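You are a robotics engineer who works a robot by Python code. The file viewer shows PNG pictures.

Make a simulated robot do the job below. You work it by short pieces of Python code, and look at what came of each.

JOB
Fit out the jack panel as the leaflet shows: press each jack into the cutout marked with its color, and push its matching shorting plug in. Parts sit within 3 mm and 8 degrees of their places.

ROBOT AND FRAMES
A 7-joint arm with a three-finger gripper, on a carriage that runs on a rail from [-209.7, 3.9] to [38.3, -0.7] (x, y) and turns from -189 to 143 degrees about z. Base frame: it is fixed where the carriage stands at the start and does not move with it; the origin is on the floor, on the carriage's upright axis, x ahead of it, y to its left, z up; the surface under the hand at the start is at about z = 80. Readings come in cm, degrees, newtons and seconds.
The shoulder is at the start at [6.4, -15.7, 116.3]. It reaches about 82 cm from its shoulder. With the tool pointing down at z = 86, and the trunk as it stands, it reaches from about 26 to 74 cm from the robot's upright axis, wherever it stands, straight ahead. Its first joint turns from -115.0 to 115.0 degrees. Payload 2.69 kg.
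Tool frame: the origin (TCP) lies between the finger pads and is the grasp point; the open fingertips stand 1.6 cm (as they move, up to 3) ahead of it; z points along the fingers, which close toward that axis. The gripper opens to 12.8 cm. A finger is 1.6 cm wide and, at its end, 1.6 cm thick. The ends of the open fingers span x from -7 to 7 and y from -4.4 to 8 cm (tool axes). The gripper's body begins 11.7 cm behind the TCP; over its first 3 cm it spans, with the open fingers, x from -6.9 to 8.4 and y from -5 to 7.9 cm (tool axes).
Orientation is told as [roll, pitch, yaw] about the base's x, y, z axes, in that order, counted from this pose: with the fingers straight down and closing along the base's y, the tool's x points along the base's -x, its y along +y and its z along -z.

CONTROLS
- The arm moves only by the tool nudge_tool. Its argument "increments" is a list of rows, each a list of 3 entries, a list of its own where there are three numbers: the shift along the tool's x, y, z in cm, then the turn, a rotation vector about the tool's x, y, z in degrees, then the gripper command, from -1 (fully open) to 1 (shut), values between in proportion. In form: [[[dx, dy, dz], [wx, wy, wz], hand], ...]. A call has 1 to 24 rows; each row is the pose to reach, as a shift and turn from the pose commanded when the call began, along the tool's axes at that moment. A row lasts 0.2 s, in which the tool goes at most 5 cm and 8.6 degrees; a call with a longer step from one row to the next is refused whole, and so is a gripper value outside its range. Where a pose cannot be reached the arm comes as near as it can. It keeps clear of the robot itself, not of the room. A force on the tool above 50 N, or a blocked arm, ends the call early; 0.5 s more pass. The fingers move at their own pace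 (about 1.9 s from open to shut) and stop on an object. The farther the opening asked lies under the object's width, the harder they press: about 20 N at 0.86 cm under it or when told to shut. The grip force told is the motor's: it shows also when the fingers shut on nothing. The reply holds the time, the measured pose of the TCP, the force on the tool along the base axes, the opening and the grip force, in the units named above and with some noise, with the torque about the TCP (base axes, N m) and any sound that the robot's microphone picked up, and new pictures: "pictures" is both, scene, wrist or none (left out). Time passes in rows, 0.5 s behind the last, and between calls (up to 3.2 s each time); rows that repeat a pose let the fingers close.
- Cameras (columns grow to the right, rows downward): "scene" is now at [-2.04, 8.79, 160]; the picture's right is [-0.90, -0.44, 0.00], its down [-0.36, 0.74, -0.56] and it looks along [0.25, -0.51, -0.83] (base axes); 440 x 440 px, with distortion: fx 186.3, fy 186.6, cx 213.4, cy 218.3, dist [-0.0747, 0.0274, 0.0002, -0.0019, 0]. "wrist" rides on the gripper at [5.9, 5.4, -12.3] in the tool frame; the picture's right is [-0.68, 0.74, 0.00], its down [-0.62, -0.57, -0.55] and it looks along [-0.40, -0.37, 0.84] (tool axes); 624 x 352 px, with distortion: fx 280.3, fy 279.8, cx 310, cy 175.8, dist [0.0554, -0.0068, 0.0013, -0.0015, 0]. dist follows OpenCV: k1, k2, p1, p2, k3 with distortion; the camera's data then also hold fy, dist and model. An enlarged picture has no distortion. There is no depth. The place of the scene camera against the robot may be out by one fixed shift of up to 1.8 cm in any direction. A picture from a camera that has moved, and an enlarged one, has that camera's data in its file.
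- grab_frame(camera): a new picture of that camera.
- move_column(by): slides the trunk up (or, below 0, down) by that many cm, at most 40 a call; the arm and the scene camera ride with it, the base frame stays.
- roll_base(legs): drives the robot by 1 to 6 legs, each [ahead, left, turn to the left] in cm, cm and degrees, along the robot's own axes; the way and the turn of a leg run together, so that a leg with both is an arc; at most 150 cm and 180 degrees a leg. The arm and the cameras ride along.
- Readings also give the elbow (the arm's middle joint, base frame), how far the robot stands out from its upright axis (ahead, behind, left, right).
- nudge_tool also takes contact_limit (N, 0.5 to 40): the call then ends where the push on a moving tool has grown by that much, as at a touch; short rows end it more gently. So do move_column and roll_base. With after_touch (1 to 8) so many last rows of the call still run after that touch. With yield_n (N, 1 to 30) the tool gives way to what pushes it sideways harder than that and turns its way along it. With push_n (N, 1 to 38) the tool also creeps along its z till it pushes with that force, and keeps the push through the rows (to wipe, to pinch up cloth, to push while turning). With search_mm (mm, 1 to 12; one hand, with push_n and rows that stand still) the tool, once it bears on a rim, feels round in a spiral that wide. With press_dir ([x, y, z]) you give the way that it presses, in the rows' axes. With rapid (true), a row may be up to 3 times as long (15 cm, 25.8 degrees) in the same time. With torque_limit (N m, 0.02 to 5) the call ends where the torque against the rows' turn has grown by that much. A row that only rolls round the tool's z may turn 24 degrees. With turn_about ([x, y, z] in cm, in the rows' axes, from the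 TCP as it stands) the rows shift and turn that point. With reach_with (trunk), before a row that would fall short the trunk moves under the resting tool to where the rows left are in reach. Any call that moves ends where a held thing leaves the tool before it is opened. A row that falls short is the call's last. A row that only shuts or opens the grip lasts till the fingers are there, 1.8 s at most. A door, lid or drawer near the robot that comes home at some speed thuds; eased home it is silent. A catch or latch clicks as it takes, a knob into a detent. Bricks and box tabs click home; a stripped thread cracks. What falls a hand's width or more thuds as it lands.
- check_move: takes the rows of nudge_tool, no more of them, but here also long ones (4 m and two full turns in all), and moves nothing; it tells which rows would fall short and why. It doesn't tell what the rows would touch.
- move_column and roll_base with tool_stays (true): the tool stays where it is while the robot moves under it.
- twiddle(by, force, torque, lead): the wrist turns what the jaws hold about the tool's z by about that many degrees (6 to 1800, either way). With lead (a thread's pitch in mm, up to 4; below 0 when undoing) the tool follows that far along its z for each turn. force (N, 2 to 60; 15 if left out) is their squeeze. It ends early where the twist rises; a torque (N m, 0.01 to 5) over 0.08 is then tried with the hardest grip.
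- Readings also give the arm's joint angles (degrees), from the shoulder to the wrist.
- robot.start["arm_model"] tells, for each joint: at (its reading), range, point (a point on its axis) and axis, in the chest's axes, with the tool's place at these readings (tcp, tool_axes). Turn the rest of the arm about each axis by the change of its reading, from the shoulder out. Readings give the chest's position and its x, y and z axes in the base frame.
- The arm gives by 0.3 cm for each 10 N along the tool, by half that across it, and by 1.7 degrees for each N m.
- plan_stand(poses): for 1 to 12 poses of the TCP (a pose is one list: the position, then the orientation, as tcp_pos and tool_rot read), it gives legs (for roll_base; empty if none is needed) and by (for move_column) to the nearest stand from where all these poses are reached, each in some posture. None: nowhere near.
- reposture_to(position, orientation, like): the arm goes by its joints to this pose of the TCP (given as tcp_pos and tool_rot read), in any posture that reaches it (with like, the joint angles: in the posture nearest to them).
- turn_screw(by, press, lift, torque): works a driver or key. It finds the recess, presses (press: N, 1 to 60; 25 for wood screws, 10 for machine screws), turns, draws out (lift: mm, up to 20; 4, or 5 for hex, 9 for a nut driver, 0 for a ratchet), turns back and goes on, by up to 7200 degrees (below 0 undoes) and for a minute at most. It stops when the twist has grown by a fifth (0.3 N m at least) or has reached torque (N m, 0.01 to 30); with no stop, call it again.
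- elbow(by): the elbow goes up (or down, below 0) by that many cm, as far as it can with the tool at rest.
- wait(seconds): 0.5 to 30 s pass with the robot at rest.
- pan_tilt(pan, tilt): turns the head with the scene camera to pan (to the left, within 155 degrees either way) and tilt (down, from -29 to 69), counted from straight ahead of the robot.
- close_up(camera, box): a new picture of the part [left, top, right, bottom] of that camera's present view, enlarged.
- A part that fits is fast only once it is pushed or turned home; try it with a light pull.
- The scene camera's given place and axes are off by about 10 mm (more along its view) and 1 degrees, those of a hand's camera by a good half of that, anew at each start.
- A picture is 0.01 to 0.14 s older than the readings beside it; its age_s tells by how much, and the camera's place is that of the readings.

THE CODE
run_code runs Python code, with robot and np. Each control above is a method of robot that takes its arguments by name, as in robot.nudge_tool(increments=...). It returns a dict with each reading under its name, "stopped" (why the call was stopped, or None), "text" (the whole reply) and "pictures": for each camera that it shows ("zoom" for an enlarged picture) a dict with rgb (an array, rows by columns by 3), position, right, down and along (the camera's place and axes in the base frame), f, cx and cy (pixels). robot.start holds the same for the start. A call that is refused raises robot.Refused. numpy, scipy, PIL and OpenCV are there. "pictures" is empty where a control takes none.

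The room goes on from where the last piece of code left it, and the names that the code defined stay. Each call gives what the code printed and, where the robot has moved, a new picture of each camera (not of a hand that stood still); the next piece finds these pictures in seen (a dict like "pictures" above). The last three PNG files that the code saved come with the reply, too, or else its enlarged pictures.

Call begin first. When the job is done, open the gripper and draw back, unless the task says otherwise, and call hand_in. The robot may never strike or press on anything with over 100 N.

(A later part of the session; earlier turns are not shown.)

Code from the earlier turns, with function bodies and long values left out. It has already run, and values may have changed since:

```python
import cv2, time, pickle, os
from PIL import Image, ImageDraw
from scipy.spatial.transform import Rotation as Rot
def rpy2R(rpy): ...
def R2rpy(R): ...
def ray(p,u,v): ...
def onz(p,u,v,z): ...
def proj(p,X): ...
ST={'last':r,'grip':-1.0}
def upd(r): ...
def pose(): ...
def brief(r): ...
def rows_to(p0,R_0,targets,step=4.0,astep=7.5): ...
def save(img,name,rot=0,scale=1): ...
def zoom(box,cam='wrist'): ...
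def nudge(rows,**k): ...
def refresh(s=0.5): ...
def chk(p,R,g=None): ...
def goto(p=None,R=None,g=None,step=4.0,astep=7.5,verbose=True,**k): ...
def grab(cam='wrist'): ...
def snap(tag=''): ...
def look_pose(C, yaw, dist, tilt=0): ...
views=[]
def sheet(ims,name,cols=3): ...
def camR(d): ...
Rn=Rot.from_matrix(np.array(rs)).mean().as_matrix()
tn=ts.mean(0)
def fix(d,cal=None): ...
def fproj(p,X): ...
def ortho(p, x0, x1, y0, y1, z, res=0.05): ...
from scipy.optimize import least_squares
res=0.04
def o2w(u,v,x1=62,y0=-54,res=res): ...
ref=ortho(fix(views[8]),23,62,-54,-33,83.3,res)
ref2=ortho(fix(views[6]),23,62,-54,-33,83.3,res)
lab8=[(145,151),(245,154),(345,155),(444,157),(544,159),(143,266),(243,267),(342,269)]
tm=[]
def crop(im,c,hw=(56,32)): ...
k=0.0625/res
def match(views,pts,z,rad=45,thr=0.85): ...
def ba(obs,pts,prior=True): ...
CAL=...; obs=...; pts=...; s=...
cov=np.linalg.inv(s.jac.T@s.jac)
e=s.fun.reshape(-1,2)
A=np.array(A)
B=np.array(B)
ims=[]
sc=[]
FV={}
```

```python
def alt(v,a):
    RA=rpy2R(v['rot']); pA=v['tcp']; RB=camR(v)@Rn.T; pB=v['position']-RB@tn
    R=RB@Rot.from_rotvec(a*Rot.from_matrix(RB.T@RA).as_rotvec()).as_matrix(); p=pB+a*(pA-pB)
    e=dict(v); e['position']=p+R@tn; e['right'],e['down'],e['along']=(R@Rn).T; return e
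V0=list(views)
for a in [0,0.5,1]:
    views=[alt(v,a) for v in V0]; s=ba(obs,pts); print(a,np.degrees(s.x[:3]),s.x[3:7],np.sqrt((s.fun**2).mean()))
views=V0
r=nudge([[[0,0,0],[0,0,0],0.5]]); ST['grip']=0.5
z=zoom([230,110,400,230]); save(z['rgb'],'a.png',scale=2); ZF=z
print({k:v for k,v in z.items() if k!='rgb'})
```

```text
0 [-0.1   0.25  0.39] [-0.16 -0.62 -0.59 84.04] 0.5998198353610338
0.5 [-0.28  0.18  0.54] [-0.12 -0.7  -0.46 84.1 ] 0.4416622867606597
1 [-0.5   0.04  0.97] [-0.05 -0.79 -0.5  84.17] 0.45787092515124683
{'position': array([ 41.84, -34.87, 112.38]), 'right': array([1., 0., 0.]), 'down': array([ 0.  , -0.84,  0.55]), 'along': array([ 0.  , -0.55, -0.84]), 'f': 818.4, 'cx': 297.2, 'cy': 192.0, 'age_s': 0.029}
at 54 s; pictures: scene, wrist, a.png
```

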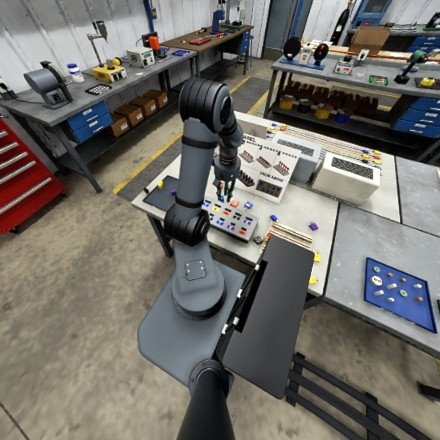

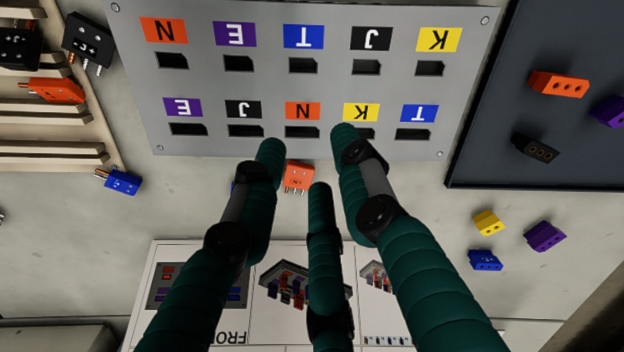

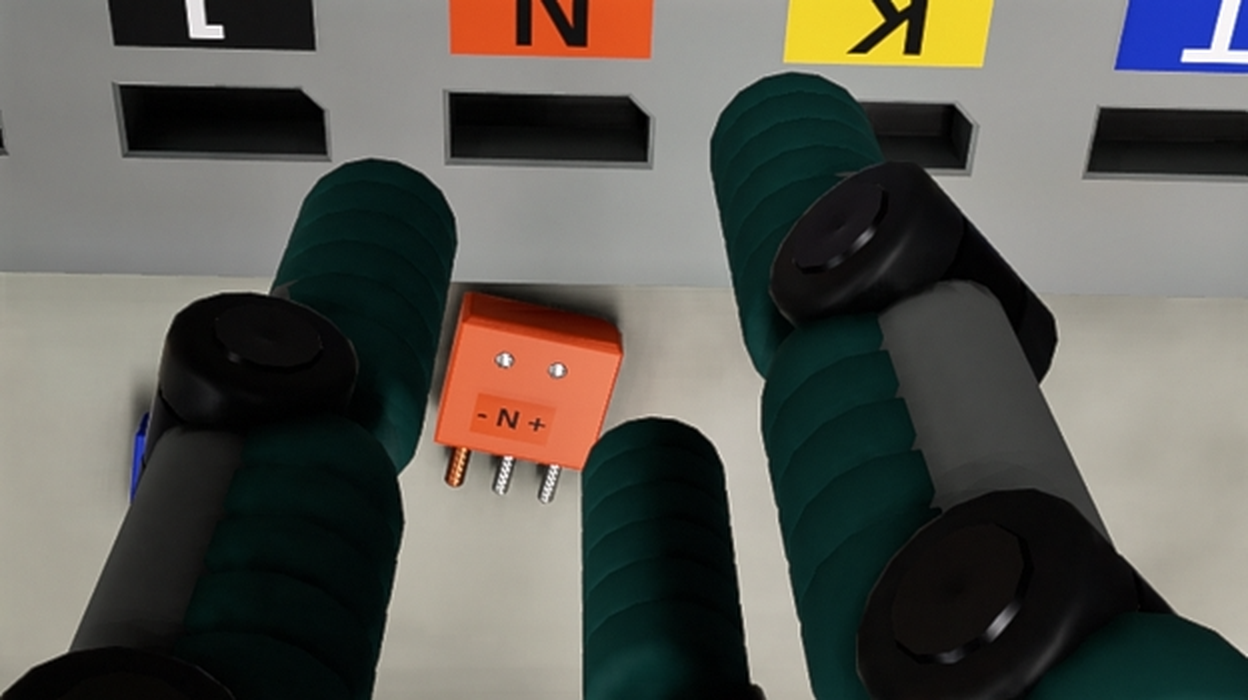

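```python
def snap(tag='',keep=False):
    r=refresh(0.5)
    w=grab(); d=dict(w); d['tcp']=np.array(r['tcp_pos']); d['rot']=np.array(r['tool_rot']); d['tag']=tag; d['joints']=r['joint angles']; d['w']=r['grip_width']
    d=alt(d,0.55); d['Rt']=camR(d)@Rn.T; d['pt']=d['position']-d['Rt']@tn
    if keep: views.append(d)
    return d
views=[alt(v,0.55) for v in V0]
r=nudge([[[0,0,0],[0,0,0],-1]]); ST['grip']=-1
C=np.array([41.3,-42.5,84.1])
for yaw,dist,tilt in [(-47.5,30,30),(-47.5,16,-12),(42.5,16,-15),(42.5,15,50),(42.5,24,35),(-137.5,15,-15),(-137.5,14,55),(-137.5,26,20),(-227.5,14,55),(-227.5,24,30),(-90,12,40)]:
    p,R=look_pose(C,yaw,dist,tilt)
    tips=[p+R@np.array([7.2*np.cos(a),7.2*np.sin(a),1.6]) for a in np.radians([90,210,330])]
    lo=min(t[2] for t in tips)
    if lo<89: p=p+[0,0,89-lo]
    r=goto(p,R,verbose=False); d=snap('cal',True)
    print(yaw,d['tcp'],d['rot'],d['joints'],r['stopped'])
sheet([v['rgb'] for v in views[12:]],'a.png')
```

```text
-47.5 [ 40.98 -41.13 113.95] [ 21.1  21.6 -43.3] [69.7, 13.0, 28.9, 78.4, -42.3, 128.2, -81.2] None
-47.5 [ 41.53 -30.71  95.44] [ -7.9  -8.7 -47.1] [11.4, 90.4, 17.3, 146.0, 24.2, 6.7, -81.1] None
  !! off by 2.49 13.8 [-19.7, 134.8, 59.7, 57.3, -7.2, 79.0, -172.5]
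42.5 [ 31.27 -40.89  94.74] [ -9.6 -10.8  29.5] [-19.7, 134.8, 59.7, 57.3, -7.1, 79.0, -172.5] None
42.5 [ 45.41 -42.37  98.62] [38.7 34.6 54.6] [-7.4, 72.0, 64.4, 59.4, -76.1, 102.8, -123.1] None
42.5 [ 42.41 -42.79 107.9 ] [25.5 24.9 48.8] [-5.2, 79.4, 43.6, 65.3, -64.8, 100.2, -140.2] None
  !! off by 9.07 93.2 [77.5, -36.2, 24.8, 113.8, -47.7, 68.1, -172.1]
-137.5 [ 46.95 -42.52 101.18] [ 26.   -8.7 129.6] [77.4, -36.1, 24.7, 113.8, -47.6, 68.0, -172.2] None
  !! off by 6.79 65.5 [107.0, -54.7, 7.7, 147.1, -78.0, 8.4, -147.4]
-137.5 [ 42.46 -42.43  99.55] [ 20.8  13.1 169.7] [106.9, -54.6, 7.7, 147.1, -77.9, 8.4, -147.5] None
  !! off by 10.23 52.7 [104.7, -49.9, 5.6, 147.8, -61.6, 5.7, -168.4]
-137.5 [ 42.72 -42.4  100.24] [ 20.8  13.3 173.6] [104.7, -49.9, 5.6, 147.8, -61.7, 5.7, -168.3] None
  !! off by 5.88 46.8 [106.4, -52.7, 5.9, 147.5, -66.1, 6.4, -162.7]
-227.5 [ 42.71 -42.19 100.14] [ 21.   13.4 173.2] [106.4, -52.6, 5.9, 147.5, -66.0, 6.3, -162.8] None
-227.5 [ 41.38 -44.   107.94] [ 21.3  22.1 136.9] [97.5, -50.1, -7.8, 141.1, -51.1, 34.9, -155.0] None
  !! off by 10.49 120.8 [108.8, -55.2, -5.7, 144.4, -42.9, 16.6, -171.2]
-90 [ 41.27 -44.04 106.45] [ 21.2  23.4 153.5] [108.8, -55.2, -5.6, 144.3, -42.8, 16.7, -171.2] None
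at 82 s; pictures: scene, wrist, a.png
```

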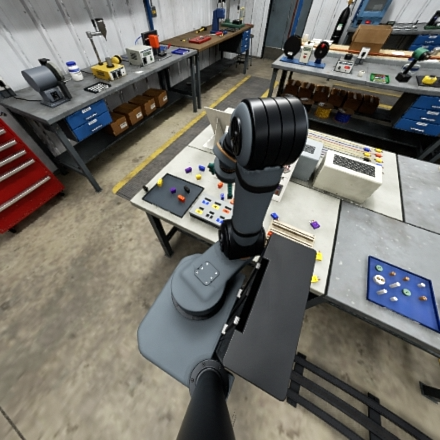

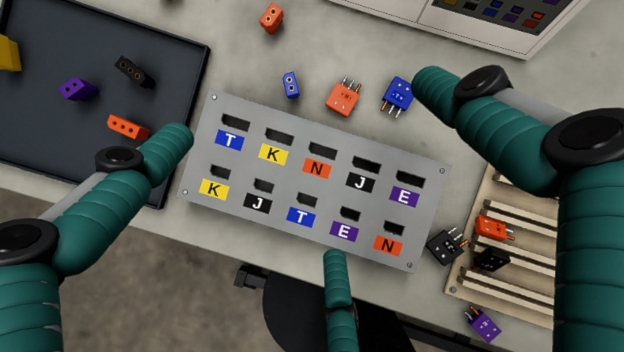

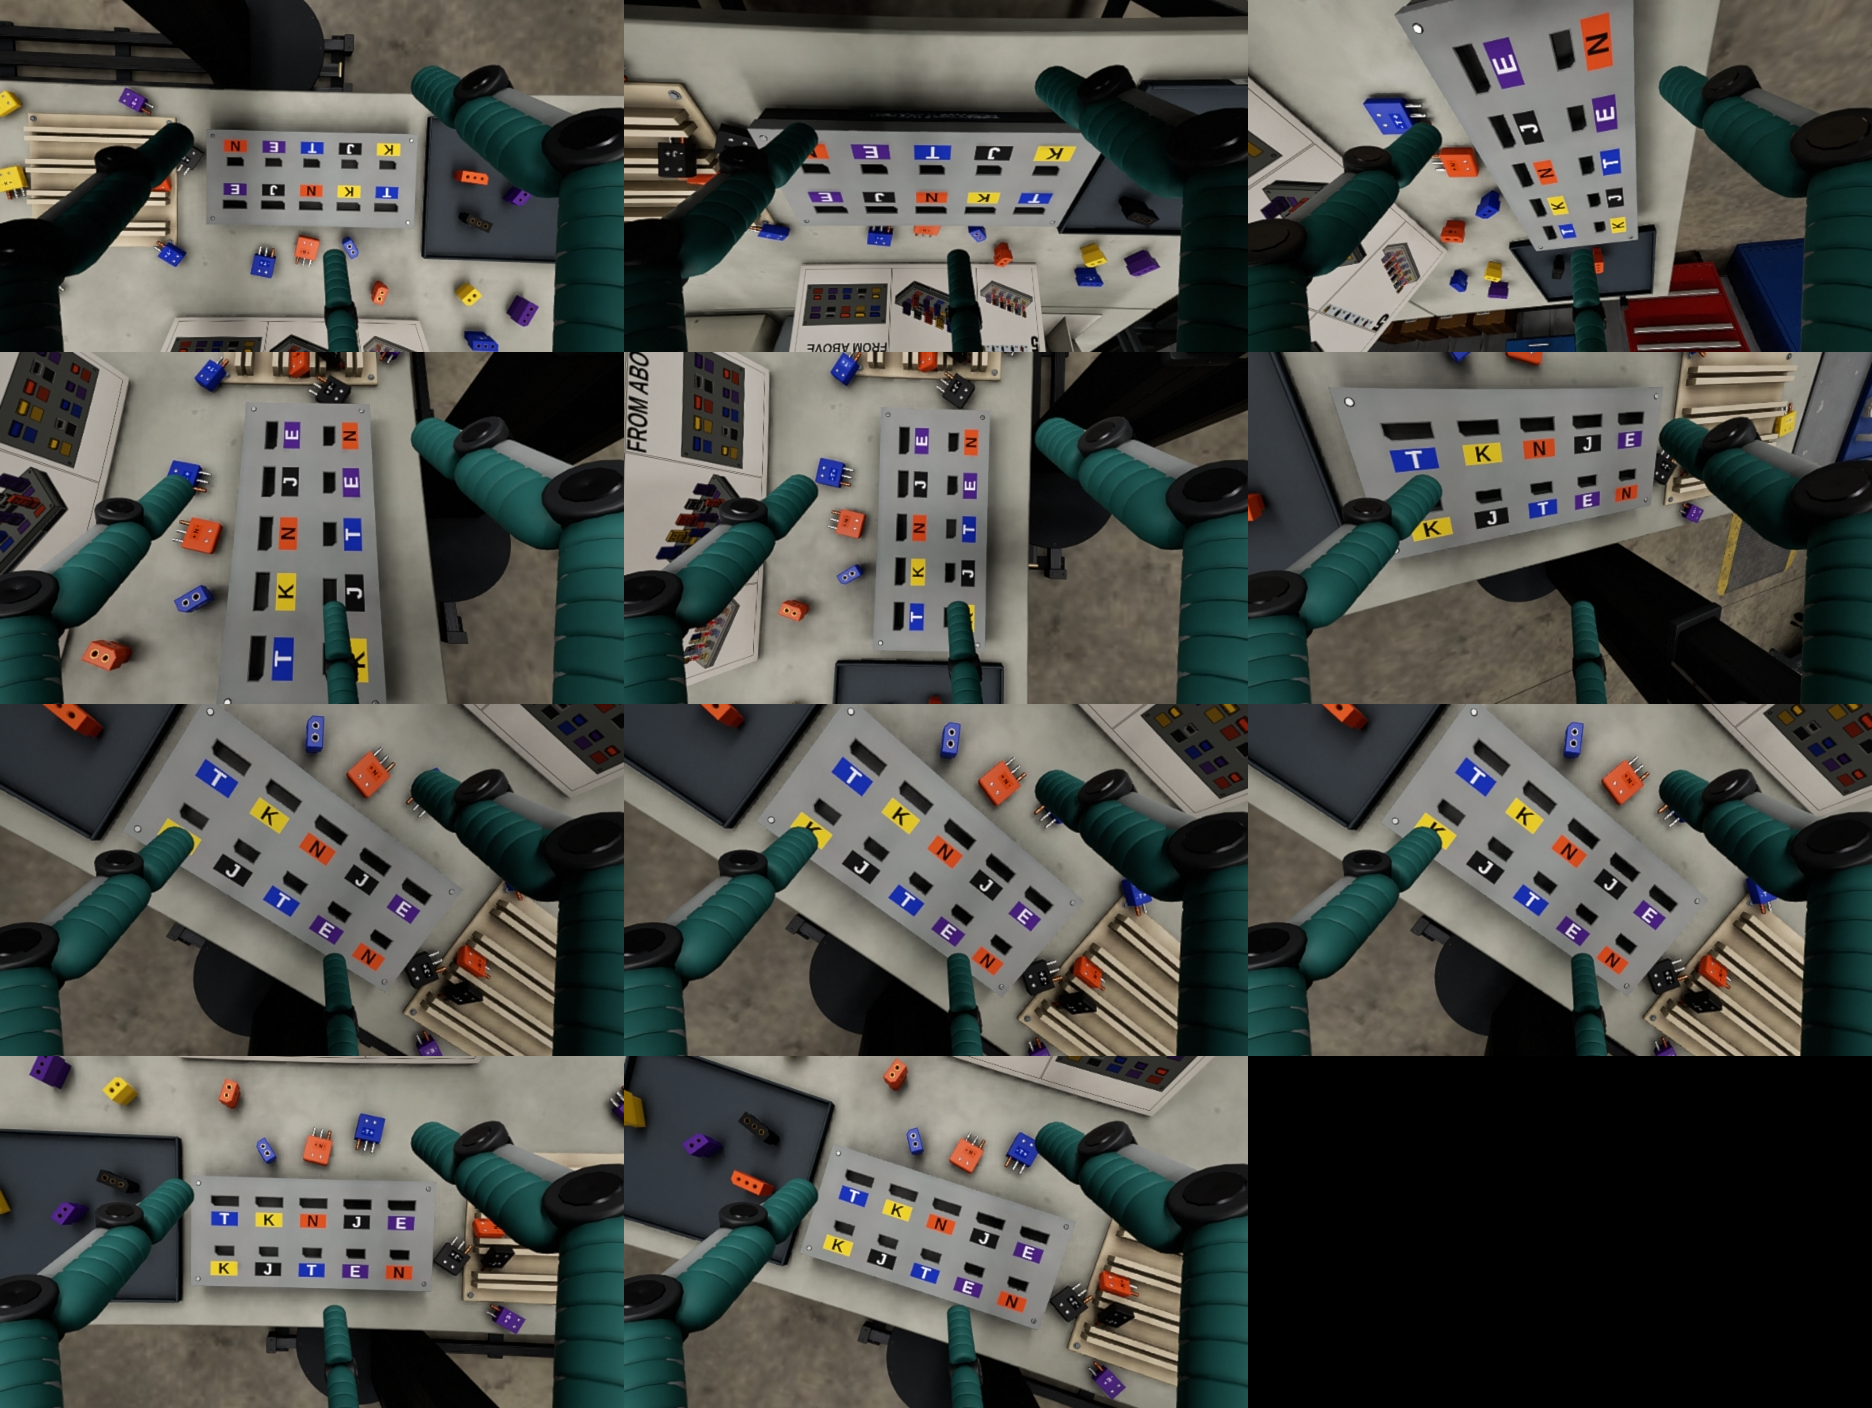

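```python
for it in range(2):
    obs=match(views,pts,pts[:,2].mean(),rad=15); s=ba(obs,pts)
    CAL={'dr':s.x[:3],'dt':s.x[3:6]}; pts=np.c_[s.x[7:].reshape(-1,2),np.full(len(pts),s.x[6])]
    print(len(obs),np.degrees(CAL['dr']),CAL['dt'],s.x[6],'rms',np.sqrt((s.fun**2).mean()))
cov=np.linalg.inv(s.jac.T@s.jac); print(np.sqrt(np.diag(cov))[:7])
e=s.fun.reshape(-1,2)
for i in range(len(views)): print(i,np.mean([e[n] for n,o in enumerate(obs) if o[0]==i],0),np.std([e[n] for n,o in enumerate(obs) if o[0]==i],0))
AM=robot.start['arm_model']; AQ=np.array(AM['at']); AP=np.array(AM['point']); AA=np.array(AM['axis']); AA=AA/np.linalg.norm(AA,axis=1)[:,None]; LIM=np.array(AM['range'])
def rodr(a,t):
    K=np.array([[0,-a[2],a[1]],[a[2],0,-a[0]],[-a[1],a[0],0]]); return np.eye(3)+np.sin(t)*K+(1-np.cos(t))*K@K
def chest(r=None):
    r=r or ST['last']; return np.array(r['chest position']),np.array(r['chest axes']).T
def fk(q,ch=None,full=False):
    c,Rr=ch or chest(); R=Rr.copy(); t=c.copy(); P=[];Ax=[]
    for i in range(7):
        P.append(R@AP[i]+t); Ax.append(R@AA[i])
        Ri=rodr(AA[i],np.radians(q[i]-AQ[i])); t=t+R@(AP[i]-Ri@AP[i]); R=R@Ri
    p=R@np.array(AM['tcp'])+t; Rt=R@np.array(AM['tool_axes']).T
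    return (p,Rt,np.array(P),np.array(Ax)) if full else (p,Rt)
for v in views[::3]:
    p,R=fk(v['joints']); print(p-v['pt'],np.degrees(Rot.from_matrix(R@v['Rt'].T).as_rotvec()))
```

```text
214 [-0.23  0.36  0.  ] [-0.23 -0.68  0.05] 84.05031953459695 rms 0.4339041519644075
214 [-0.23  0.36  0.01] [-0.23 -0.68  0.05] 84.05100580816791 rms 0.434409397073808
[0.   0.   0.   0.06 0.07 0.13 0.04]
0 [-0.55  0.02] [0.16 0.07]
1 [0.81 0.2 ] [0.1  0.05]
2 [-0.31 -0.31] [0.14 0.1 ]
3 [0.45 0.1 ] [0.06 0.04]
4 [0.24 0.03] [0.07 0.13]
5 [0.4 0.4] [0.07 0.09]
6 [0.56 0.17] [0.1  0.08]
7 [-1.   -0.44] [0.19 0.17]
8 [ 0.06 -0.55] [0.15 0.12]
9 [ 0.72 -0.01] [0.15 0.07]
10 [-0.36  0.42] [0.13 0.05]
11 [-0.04  0.33] [0.09 0.18]
12 [-0.18  0.1 ] [0.07 0.06]
13 [-0.5  -0.78] [0.08 0.11]
14 [-0.61  0.47] [0.13 0.15]
15 [-0.12  0.17] [0.11 0.14]
16 [ 0.4  -0.69] [0.06 0.08]
17 [-0.16  0.19] [0.2  0.18]
18 [0.11 0.03] [0.13 0.08]
19 [-0.26 -0.2 ] [0.06 0.09]
20 [ 0.4  -0.98] [0.04 0.04]
21 [0.07 0.31] [0.11 0.04]
22 [0.02 0.09] [0.09 0.14]
Traceback (most recent call last):
  File "code18", line 22, in <module>
    p,R=fk(v['joints']); print(p-v['pt'],np.degrees(Rot.from_matrix(R@v['Rt'].T).as_rotvec()))
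                                 ~^^^^^^
KeyError: 'pt'
at 82 s; pictures: none, as the robot has not moved
```

```python
for v in views[::3]:
    p,R=fk(v['joints']); print(p-v['tcp'],np.degrees(Rot.from_matrix(R@rpy2R(v['rot']).T).as_rotvec()))
def ik(p,R,q0,ch=None,iters=60,wnull=0.05,qref=None):
    q=np.array(q0,float); mid=np.array([50,40,45,90,0,70,0.]) if qref is None else np.array(qref,float)
    for it in range(iters):
        pp,RR,P,Ax=fk(q,ch,True)
        e=np.r_[p-pp,30*Rot.from_matrix(R@RR.T).as_rotvec()]
        J=np.r_[np.cross(Ax,pp-P).T,30*Ax.T]
        Ji=J.T@np.linalg.inv(J@J.T+0.5*np.eye(6))
        n=np.linalg.norm(e); 
        dq=np.degrees(Ji@(e*min(1,10/max(n,1e-9))))
        if it<iters-10: dq+=(np.eye(7)-Ji@J)@((mid-q)*np.array([1,1,1,1,.3,1,.1])*wnull)
        q=np.clip(q+dq,LIM[:,0]+3,LIM[:,1]-3)
    pp,RR=fk(q,ch)
    return q,np.linalg.norm(p-pp),np.degrees(Rot.from_matrix(R@RR.T).magnitude())
for yaw in [0,-47.5,-90,-180,90]:
    print(yaw,ik(np.array([41,-44,86]),rpy2R([0,0,yaw]),[50,40,45,90,0,70,-yaw-90 if yaw<80 else 170]))
# mean ortho image of the panel
ZP=pts[0,2]
st=np.array([ortho(fix(v),23,62,-54,-33,ZP,0.025) for v in views]); med=np.median(st,0).astype(np.uint8); save(med,'a.png')
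PANREF=med
```

```text
[-0.03  0.03 -1.78] [ 0.01 -0.02  0.02]
[-0.01  0.02 -1.7 ] [ 0.04 -0.02  0.06]
[ 0.01  0.02 -1.72] [-0.   -0.09 -0.01]
[-0.04  0.05 -1.77] [0.04 0.01 0.05]
[-0.01  0.02 -1.84] [ 0.    0.05 -0.05]
[ 0.09 -0.02 -0.87] [-0.03  0.02  0.13]
[-0.01  0.03 -0.12] [0.02 0.08 0.1 ]
[ 0.05  0.   -0.09] [ 0.08  0.08 -0.02]
0 (array([ 36.24,  57.35,  44.72, 114.12,  -6.2 ,  24.48, -99.71]), np.float64(3.1776437161565096e-14), np.float64(2.6598871237784235e-14))
-47.5 (array([ 35.63,  58.11,  44.86, 113.7 ,  -6.28,  24.79, -52.44]), np.float64(2.929642751054232e-14), np.float64(6.364368893705191e-15))
-90 (array([ 35.1 ,  58.78,  44.99, 113.33,  -6.35,  25.07, -10.14]), np.float64(1.5888218580782548e-14), np.float64(2.5969779873394774e-14))
-180 (array([ 34.  ,  60.13,  45.25, 112.57,  -6.5 ,  25.66,  79.46]), np.float64(4.0194366942304644e-14), np.float64(1.2444113801321717e-14))
90 (array([ 32.53,  61.92,  45.61, 111.53,  -6.71,  26.45, 168.93]), np.float64(1.5888218580782548e-14), np.float64(6.037151073055517e-14))
at 82 s; pictures: a.png
```

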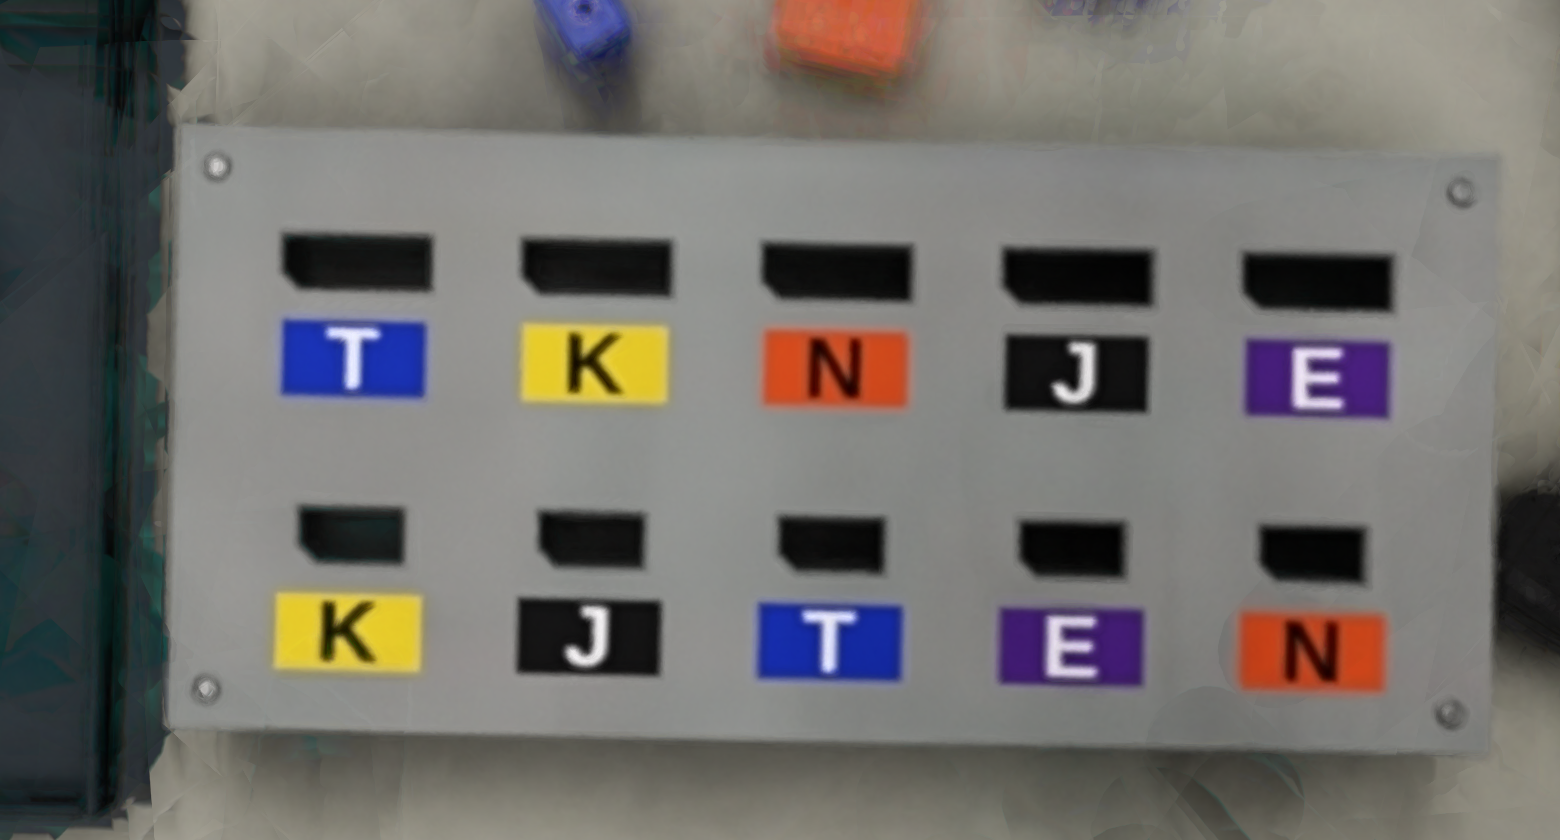

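```python
from scipy import ndimage as ndi
gmed=PANREF.astype(float).mean(2)
cs=[]
for (u,v) in [(357,262),(597,267),(838,272),(1079,277),(1318,282),(352,535),(592,540),(832,545),(1073,549),(1313,554)]:
    reg=gmed[v-42:v+43,u-95:u+96]; bg=np.median(reg[:5]); m=reg<0.62*bg
    yy,xx=np.nonzero(m); a=np.radians(1.19); xr=xx*np.cos(a)+yy*np.sin(a); yr=-xx*np.sin(a)+yy*np.cos(a)
    x0,x1,y0,y1=np.percentile(xr,.4),np.percentile(xr,99.6),np.percentile(yr,.8),np.percentile(yr,99.2)
    cx,cy=(x0+x1)/2,(y0+y1)/2; uu=cx*np.cos(a)-cy*np.sin(a)+u-95; vv=cx*np.sin(a)+cy*np.cos(a)+v-42
    cs.append([62-uu*0.025,-54+vv*0.025]); print(np.array(cs[-1]),round((x1-x0)*.025,2),round((y1-y0)*.025,2))
cs=np.array(cs)
def fpan(x):
    c,s_=np.cos(x[2]),np.sin(x[2]); L=np.array([[(2-i)*x[3],(-.5+j)*x[4]] for j in (0,1) for i in range(5)])
    return L@np.array([[c,s_],[-s_,c]])+x[:2]
sp=least_squares(lambda x:(fpan(x)-cs).ravel(),[41,-44,0,6,6.8]); print(sp.x,np.degrees(sp.x[2]),np.abs(sp.fun).max())
PYAW=np.degrees(sp.x[2]); CUT=dict(zip(['T3','K3','N3','J3','E3','K2','J2','T2','E2','N2'],fpan(sp.x)))
def Rz(a): return Rot.from_euler('z',a,degrees=True).as_matrix()
def path_rows(p,R,g,twist_extra=0,step=4.0,astep=7.0):
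    p0,R_0=pose(); p=np.array(p,float)
    # swing (shortest, of the tool z) + twist about tool z
    z0,z1=R_0[:,2],R[:,2]; ax=np.cross(z0,z1); s_=np.linalg.norm(ax); ang=np.arctan2(s_,z0@z1); sw=ax/s_*ang if s_>1e-9 else np.zeros(3)
    Rs=Rot.from_rotvec(sw).as_matrix()@R_0; M=Rs.T@R; tw=np.degrees(np.arctan2(M[1,0],M[0,0]))+twist_extra
    n=max(1,int(np.ceil(max(np.linalg.norm(p-p0)/step,np.hypot(np.degrees(ang),tw)/astep))))
    return [(p0+(p-p0)*i/n,Rot.from_rotvec(sw*i/n).as_matrix()@R_0@Rz(tw*i/n),g) for i in range(1,n+1)],tw
def rel(wps):
    p0,R_0=pose()
    return [[list(map(float,R_0.T@(p-p0))),list(map(float,Rot.from_matrix(R_0.T@R).as_rotvec(degrees=True))),float(g)] for p,R,g in wps]
def simq(wps):
    q=np.array(ST['last']['joint angles'],float); worst=0
    for p,R,g in wps:
        q,e,ea=ik(p,R,q,iters=13,wnull=0.03); worst=max(worst,e+ea)
    return q,worst
class Stop(Exception): pass
def go(p=None,R=None,g=None,step=4.0,astep=7.0,verbose=False,force=False,**k):
    p0,R_0=pose()
    p=p0 if p is None else np.array(p,float); R=R_0 if R is None else R
    g=ST['grip'] if g is None else g; ST['grip']=g
    wps,tw=path_rows(p,R,g,0,step,astep)
    if abs(tw)>20:
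        q,worst=simq(wps)
        if worst>1 or abs(q[6])>166:
            w2,_=path_rows(p,R,g,-360*np.sign(tw),step,astep); q2,worst2=simq(w2)
            if worst2<1 and abs(q2[6])<abs(q[6]): wps=w2
    while wps:
        n=len(wps); take=n if n<=22 else min(22,(n+1)//2 if n<=44 else 22)
        rows=rel(wps[:take]); 
        c=robot.check_move(increments=rows)
        if 'every row is in reach' not in c['text'] and not force: raise Stop(c['text'])
        r=nudge(rows,**k); 
        if r['stopped']: brief(r); return r
        wps=wps[take:]
    p1,R1=pose(); e=np.linalg.norm(p1-p); ea=np.degrees(Rot.from_matrix(R1.T@R).magnitude())
    if verbose: brief(r); print(r['joint angles'])
    if e>0.9 or ea>2.5: raise Stop(f'off by {e:.2f} {ea:.1f} {r["joint angles"]}')
    return r
print(ST['last']['text'])
```

```text
[ 53.08 -47.46] 3.74 1.38
[ 47.09 -47.33] 3.75 1.38
[ 41.08 -47.21] 3.75 1.39
[ 35.06 -47.09] 3.76 1.4
[ 29.07 -46.96] 3.74 1.41
[ 53.23 -40.63] 2.64 1.41
[ 47.23 -40.52] 2.65 1.38
[ 41.22 -40.39] 2.64 1.37
[ 35.2  -40.28] 2.65 1.38
[ 29.2  -40.16] 2.65 1.4
[ 41.14 -43.8   -0.02   6.01   6.81] -1.1525591283096295 0.013539874088991155
t: 81.6
tcp_pos: [41.27, -44.04, 106.45]
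tool_rot: [21.2, 23.4, 153.5]
ft_force: [-0.4, -0.6, 0.6]
mean force: [-0.23, -0.32, 0.04]
ft_torque: [-0.01, -0.05, 0.03]
grip_width: 12.77
grip_force: 0.0
joint angles: [108.8, -55.2, -5.6, 144.3, -42.8, 16.7, -171.2]
elbow: [25.76, -16.15, 145.51]
trunk travel left (down, up): [-78.3, 20.7]
robot x, y, heading: [24.14, -0.7, 0.0]
stands out: [35.1, 255.3, 22.7, 50.9]
chest position: [24.43, -0.41, 116.54]
chest axes: [[1.0, 0.0014, 0.0], [-0.0014, 1.0, 0.0], [0.0, 0.0, 1.0]]
head pan, tilt: [-63.9, 55.7]
at 82 s; pictures: none, as the robot has not moved
```

```python
go([41,-46,108],rpy2R([0,0,110]),verbose=True)
go([45,-48,106],rpy2R([0,0,20]),verbose=True)
go([50,-50,106],rpy2R([0,0,-47.5]),verbose=True)
```

```text
Traceback (most recent call last):
  File "code21", line 2, in <module>
    go([41,-46,108],rpy2R([0,0,110]),verbose=True)
    ~~^^^^^^^^^^^^^^^^^^^^^^^^^^^^^^^^^^^^^^^^^^^^
  File "code20", line 48, in go
    if 'every row is in reach' not in c['text'] and not force: raise Stop(c['text'])
                                                               ^^^^^^^^^^^^^^^^^^^^^
Stop: would fall short: row 1, 2, 3, 4, 5, 6, 7, 8 (row 1: the arm would meet the robot's body; short by 0.3 cm and 6.0 degrees; another posture of the arm reaches the last pose; with reach_with the robot looks for a place from which the rows are in reach)
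at 82 s; pictures: scene, wrist
```

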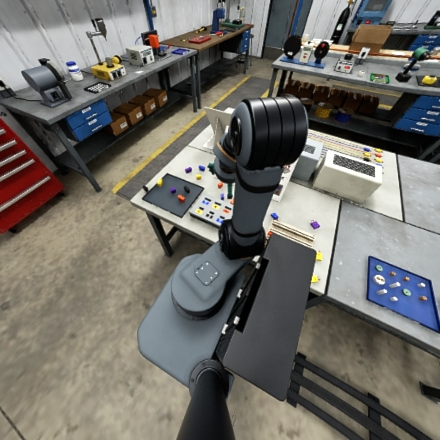

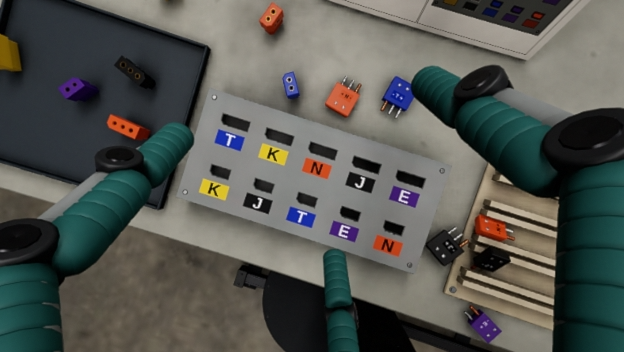

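```python
def hand_pts(p,R,w=None):
    w=ST['last']['grip_width'] if w is None else w; r_=w/2+0.8
    L=[[r_*np.cos(a),r_*np.sin(a),3] for a in np.radians([90,210,330])]+[[7*np.cos(a),7*np.sin(a),z] for a in np.radians(range(0,360,45)) for z in (-11.7,-22)]+[[8,7.5,-12]]
    return np.array(L)@R.T+p
def repost(p,R,q=None,dry=False,qref=None):
    q0=np.array(ST['last']['joint angles'],float)
    if q is None: q=ik(np.array(p,float),R,q0 if qref is None else qref,iters=100,qref=qref)[0]
    H=np.concatenate([hand_pts(*fk(q0+(q-q0)*t)) for t in np.linspace(0,1,30)])
    print('q',q,'hand bbox',H.min(0),H.max(0))
    if dry: return q
    r=upd(robot.reposture_to(position=list(map(float,p)),orientation=list(map(float,R2rpy(R))),like=list(map(float,q))))
    brief(r); print(r['joint angles']); return r
q=repost([48,-42,110],rpy2R([0,0,0]),dry=True,qref=[45,40,30,95,-10,60,-90])
```

```text
q [  39.96   40.2    11.57  101.65  -22.37   78.9  -102.45] hand bbox [ 30.76 -55.9  100.07] [ 55.   -27.39 132.  ]
at 82 s; pictures: none, as the robot has not moved
```

```python
repost([48,-42,110],rpy2R([0,0,0]),q=q)
p,R=look_pose([70,-52,83],-47.5,18,22); go(p,R,verbose=True)
J1=snap(); 
save(ortho(fix(J1),40,100,-75,-30,83.3,0.05),'a.png')
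```

```text
q [  39.96   40.2    11.57  101.65  -22.37   78.9  -102.45] hand bbox [ 30.76 -55.9  100.07] [ 55.   -27.39 132.  ]
t 85.0 pos [47.94, -42.08, 110.0] rot [0.0, -0.3, -0.1] F [-0.5, -0.4, 0.4] T [-0.02, -0.03, 0.03] w 12.77 0.0 stop None
[40.8, 39.1, 11.3, 102.3, -21.9, 78.4, -102.1]
Traceback (most recent call last):
  File "code23", line 3, in <module>
    p,R=look_pose([70,-52,83],-47.5,18,22); go(p,R,verbose=True)
                                            ~~^^^^^^^^^^^^^^^^^^
  File "code20", line 48, in go
    if 'every row is in reach' not in c['text'] and not force: raise Stop(c['text'])
                                                               ^^^^^^^^^^^^^^^^^^^^^
Stop: would fall short: row 7, 8 (row 7: the arm is stretched; short by 0.4 cm and 1.0 degrees; no clear posture reaches the last pose from here; it does with the tool turned by [-11.0, -9.0, -4.0] degrees about the base axes; with reach_with the robot looks for a place from which the rows are in reach)
at 85 s; pictures: scene, wrist
```

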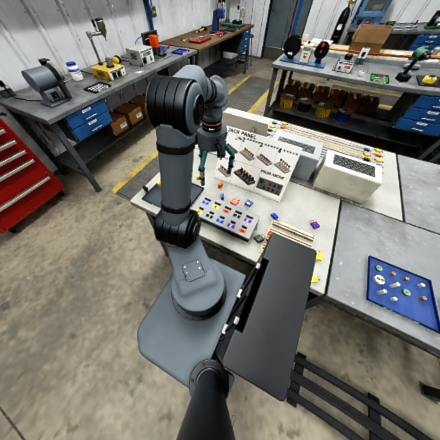

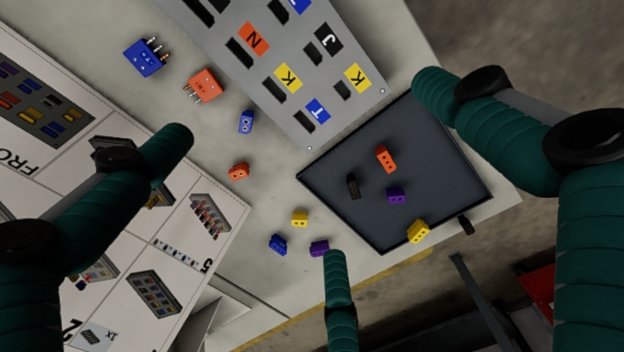

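```python
r=upd(robot.roll_base(legs=[[12,0,0]])); print(r['text'])
p,R=look_pose([70,-52,83],-47.5,18,18); go(p,R,verbose=True)
J1=snap(); 
save(ortho(fix(J1),40,100,-75,-30,83.3,0.05),'a.png')
```

```text
t: 86.6
tcp_pos: [59.76, -42.37, 109.82]
tool_rot: [0.1, 0.0, -0.1]
ft_force: [1.1, 0.1, -0.2]
ft_torque: [-0.03, 0.03, 0.02]
grip_width: 12.77
grip_force: 0.1
joint angles: [40.8, 39.0, 11.4, 102.3, -22.1, 78.3, -102.0]
elbow: [55.66, -19.81, 144.13]
trunk travel left (down, up): [-78.3, 20.7]
robot x, y, heading: [36.63, -0.7, 0.1]
stands out: [31.7, 267.0, 22.7, 46.7]
chest position: [36.28, -0.59, 116.64]
chest axes: [[1.0, -0.0009, -0.0009], [0.0009, 1.0, 0.0001], [0.0009, -0.0001, 1.0]]
head pan, tilt: [-63.9, 55.7]
t 88.7 pos [70.0, -47.18, 100.36] rot [12.3, 13.1, -46.1] F [-0.6, 0.8, -0.4] T [-0.04, -0.01, 0.02] w 12.77 0.0 stop None
[44.7, 24.5, 49.5, 63.0, -25.3, 101.7, -54.8]
at 89 s; pictures: scene, wrist, a.png
```

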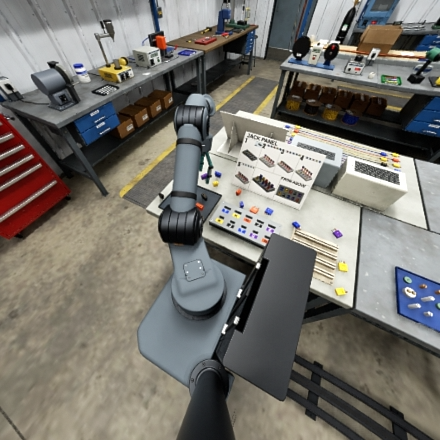

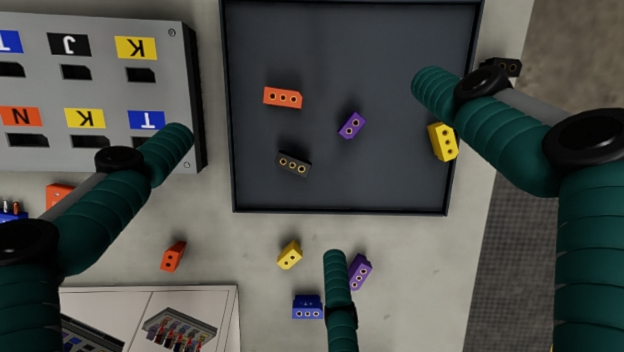

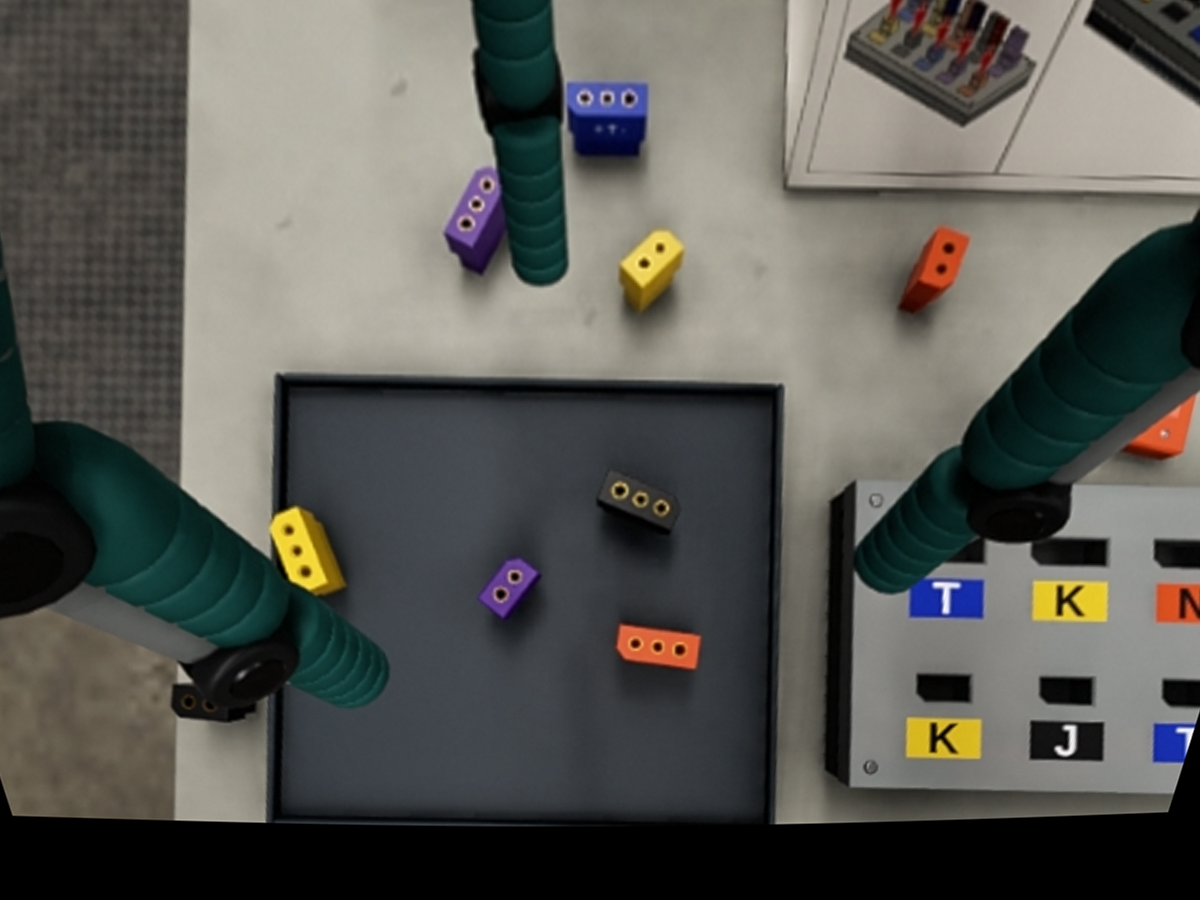

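```python
def zsnap(d,X,half=3.5,minpx=30):
    f=fix(d); uv=fproj(f,np.array(X,float)); dist=(np.array(X)-f['position'])@f['along']
    h=max(minpx,half*280/dist); hw=h*624/352
    u=np.clip(uv[0],hw,624-hw); v=np.clip(uv[1],h,352-h)
    z=dict(zoom([max(0,u-hw),max(0,v-h),min(624,u+hw),min(352,v+h)]))
    for k_ in ('position','right','down','along','Rt','pt','w'): z[k_]=d[k_]
    z['dist']=None
    return fix(z)
def tri(ps,uvs):
    A=np.zeros((3,3));b=np.zeros(3);L=[]
    for p,uv in zip(ps,uvs):
        o,d=ray(p,*uv); M=np.eye(3)-np.outer(d,d); A+=M; b+=M@o; L.append((o,M))
    X=np.linalg.solve(A,b); return X,max(np.linalg.norm(M@(X-o)) for o,M in L)
JP={'T3':(69.6,-69),'E3':(76,-64),'K2':(67.5,-61.5),'N2':(53.5,-61.5),'J3':(68,-50),'E2':(74.5,-45.5),'N3':(67,-42.7),'K3':(84.5,-47.5),'J2':(89,-40),'T2':(46.6,-54.3)}
ZS={k:[] for k in JP}
def jlook(keys,d=None):
    d=d or snap()
    for k_ in keys: ZS[k_].append(zsnap(d,[*JP[k_],82.8],3))
    return d
p,R=look_pose([69,-63,83],-47.5,9,-5); go(p,R,verbose=True); jlook(['T3','K2'])
p,R=look_pose([69,-63,83],-110,9,10); go(p,R,verbose=True); jlook(['T3','K2'])
sheet([z['rgb'] for k_ in ['T3','K2'] for z in ZS[k_]],'a.png',2)
```

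```text
t 90.5 pos [68.79, -57.27, 90.09] rot [-3.1, -3.3, -47.3] F [0.2, 0.5, -0.1] T [-0.02, 0.02, 0.02] w 12.77 0.2 stop None
[35.0, 38.2, 58.8, 66.4, -17.4, 59.0, -40.7]
t 93.4 pos [72.33, -61.55, 91.32] rot [6.7, 7.2, -109.9] F [-0.6, -0.7, -1.0] T [0.02, -0.02, -0.01] w 12.77 0.0 stop None
[64.1, 4.5, 78.6, 19.6, -20.8, 99.6, 9.7]
at 94 s; pictures: scene, wrist, a.png
```

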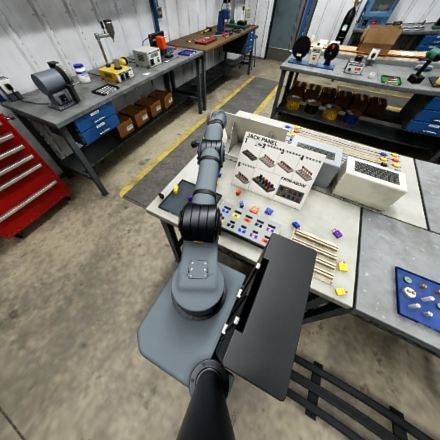

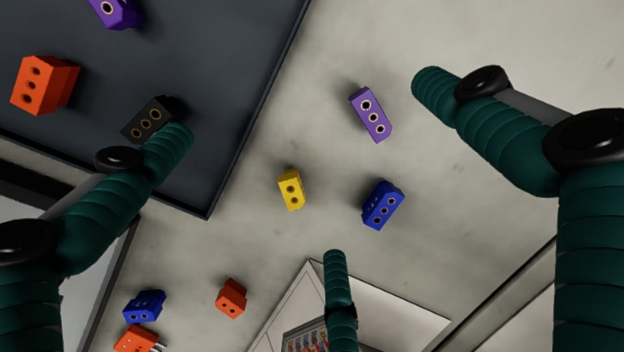

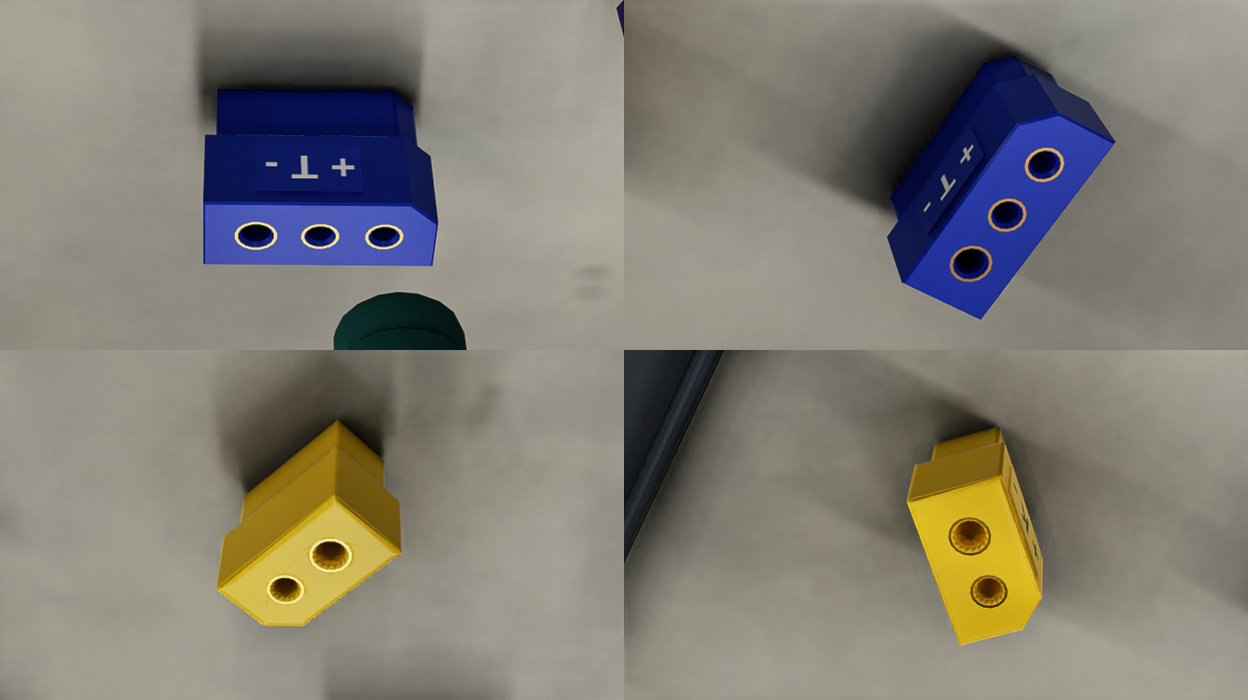

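```python
a,b=ZS['T3']
for n,u1,u2 in [('h-',(256,235.5),(346,263)),('h0',(320,236),(383,215)),('h+',(384,236),(421,164.5)),('back-',(203.5,263.5),(356,319.5)),('back+',(433,265.5),(491,141.5)),('front-',(204,202),(280,281.5)),('ch1',(412,203),(393,124.5)),('ch2',(437.5,223),(433,114)),('headbot-',(204.5,135),(263,237)),('bot-',(218,89.5),(267,196)),('botch',(392,90),(360,64))]:
    print(n,*tri([a,b],[u1,u2]))
a,b=ZS['K2']
for n,u1,u2 in [('h-',(331,205),(346,186.5)),('h+',(285.5,239),(365,241.5)),('back-',(334,150),(283,151)),('back+',(218,240),(336,295)),('front-',(402,202),(377,128)),('ch1',(305,277),(418,249)),('ch2',(265,276),(400,280)),('headbot back-',(338,97),(291,114)),('bot back-',(338,71),(309,96))]:
    print(n,*tri([a,b],[u1,u2]))
```

```text
h- [ 68.56 -70.23  83.09] 0.04853397112442246
h0 [ 69.67 -70.27  83.08] 0.05555291076486342
h+ [ 70.78 -70.31  83.05] 0.057928872154508114
back- [ 67.62 -71.06  83.04] 0.052825096011306506
back+ [ 71.7  -71.1   83.06] 0.05698474671545647
front- [ 67.66 -69.45  83.  ] 0.049457287438359226
ch1 [ 71.21 -69.45  83.05] 0.06934651979354206
ch2 [ 71.69 -69.92  83.08] 0.06023587072228264
headbot- [ 67.64 -69.42  81.49] 0.05356651120154959
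bot- [ 67.86 -69.65  80.14] 0.049365174106598055
botch [ 71.08 -69.69  80.14] 0.07051803877035977
h- [ 67.77 -61.97  83.04] 0.06567980057586122
h+ [ 66.96 -62.74  83.03] 0.06129737781941179
back- [ 67.87 -60.75  83.07] 0.031161956776443928
back+ [ 65.76 -62.76  83.04] 0.06114154980146698
front- [ 69.   -61.95  83.  ] 0.08267291688368002
ch1 [ 67.27 -63.62  83.06] 0.07141594881965299
ch2 [ 66.54 -63.63  83.01] 0.06843693069399223
headbot back- [ 67.89 -60.73  81.51] 0.055227586605173684
bot back- [ 67.85 -60.99  80.25] 0.0753062366870429
at 94 s; pictures: none, as the robot has not moved
```

```python
def toolcam(z):
    e=dict(z); e['position']=tn+Rn@CAL['dt']; e['right'],e['down'],e['along']=(Rn@Rot.from_rotvec(CAL['dr']).as_matrix()).T
    if 'dist' not in e: e['dist']=None
    return e
def sph_outline(cam,c,rad=0.8,n=60):
    d=c-cam['position']; L=np.linalg.norm(d); d=d/L; a=np.cross(d,[1,0,0.1]); a/=np.linalg.norm(a); b=np.cross(d,a)
    t=np.linspace(0,2*np.pi,n); rr=rad*np.sqrt(1-(rad/L)**2)
    return fproj(cam,c-d*rad*rad/L+rr*(np.outer(np.cos(t),a)+np.outer(np.sin(t),b)))
go([68,-55,100],rpy2R([0,0,-47.5]))
FZ={}
for w_ in [7,5,3.6,2.6]:
    ST['grip']=1-w_/6.4; nudge([[[0,0,0],[0,0,0],ST['grip']]]); r=refresh(0.5)
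    FZ[r['grip_width']]=zoom([215,95,415,225])
ims=[]
for w_,z in FZ.items():
    cam=toolcam(z); im=Image.fromarray(z['rgb']).resize((936,525),Image.BICUBIC); dr=ImageDraw.Draw(im)
    for a in np.radians([90,210,330]):
        for zc,col in [(1.7,'red'),(2.1,'yellow')]:
            uv=(sph_outline(cam,np.array([(w_/2+.8)*np.cos(a),(w_/2+.8)*np.sin(a),zc]))+.5)*1.5
            dr.line([tuple(x) for x in uv],fill=col)
    ims.append(np.array(im))
print(FZ.keys()); sheet(ims,'a.png',2)
```

```text
dict_keys([7.0, 5.01, 3.59, 2.61])
at 101 s; pictures: scene, wrist, a.png
```

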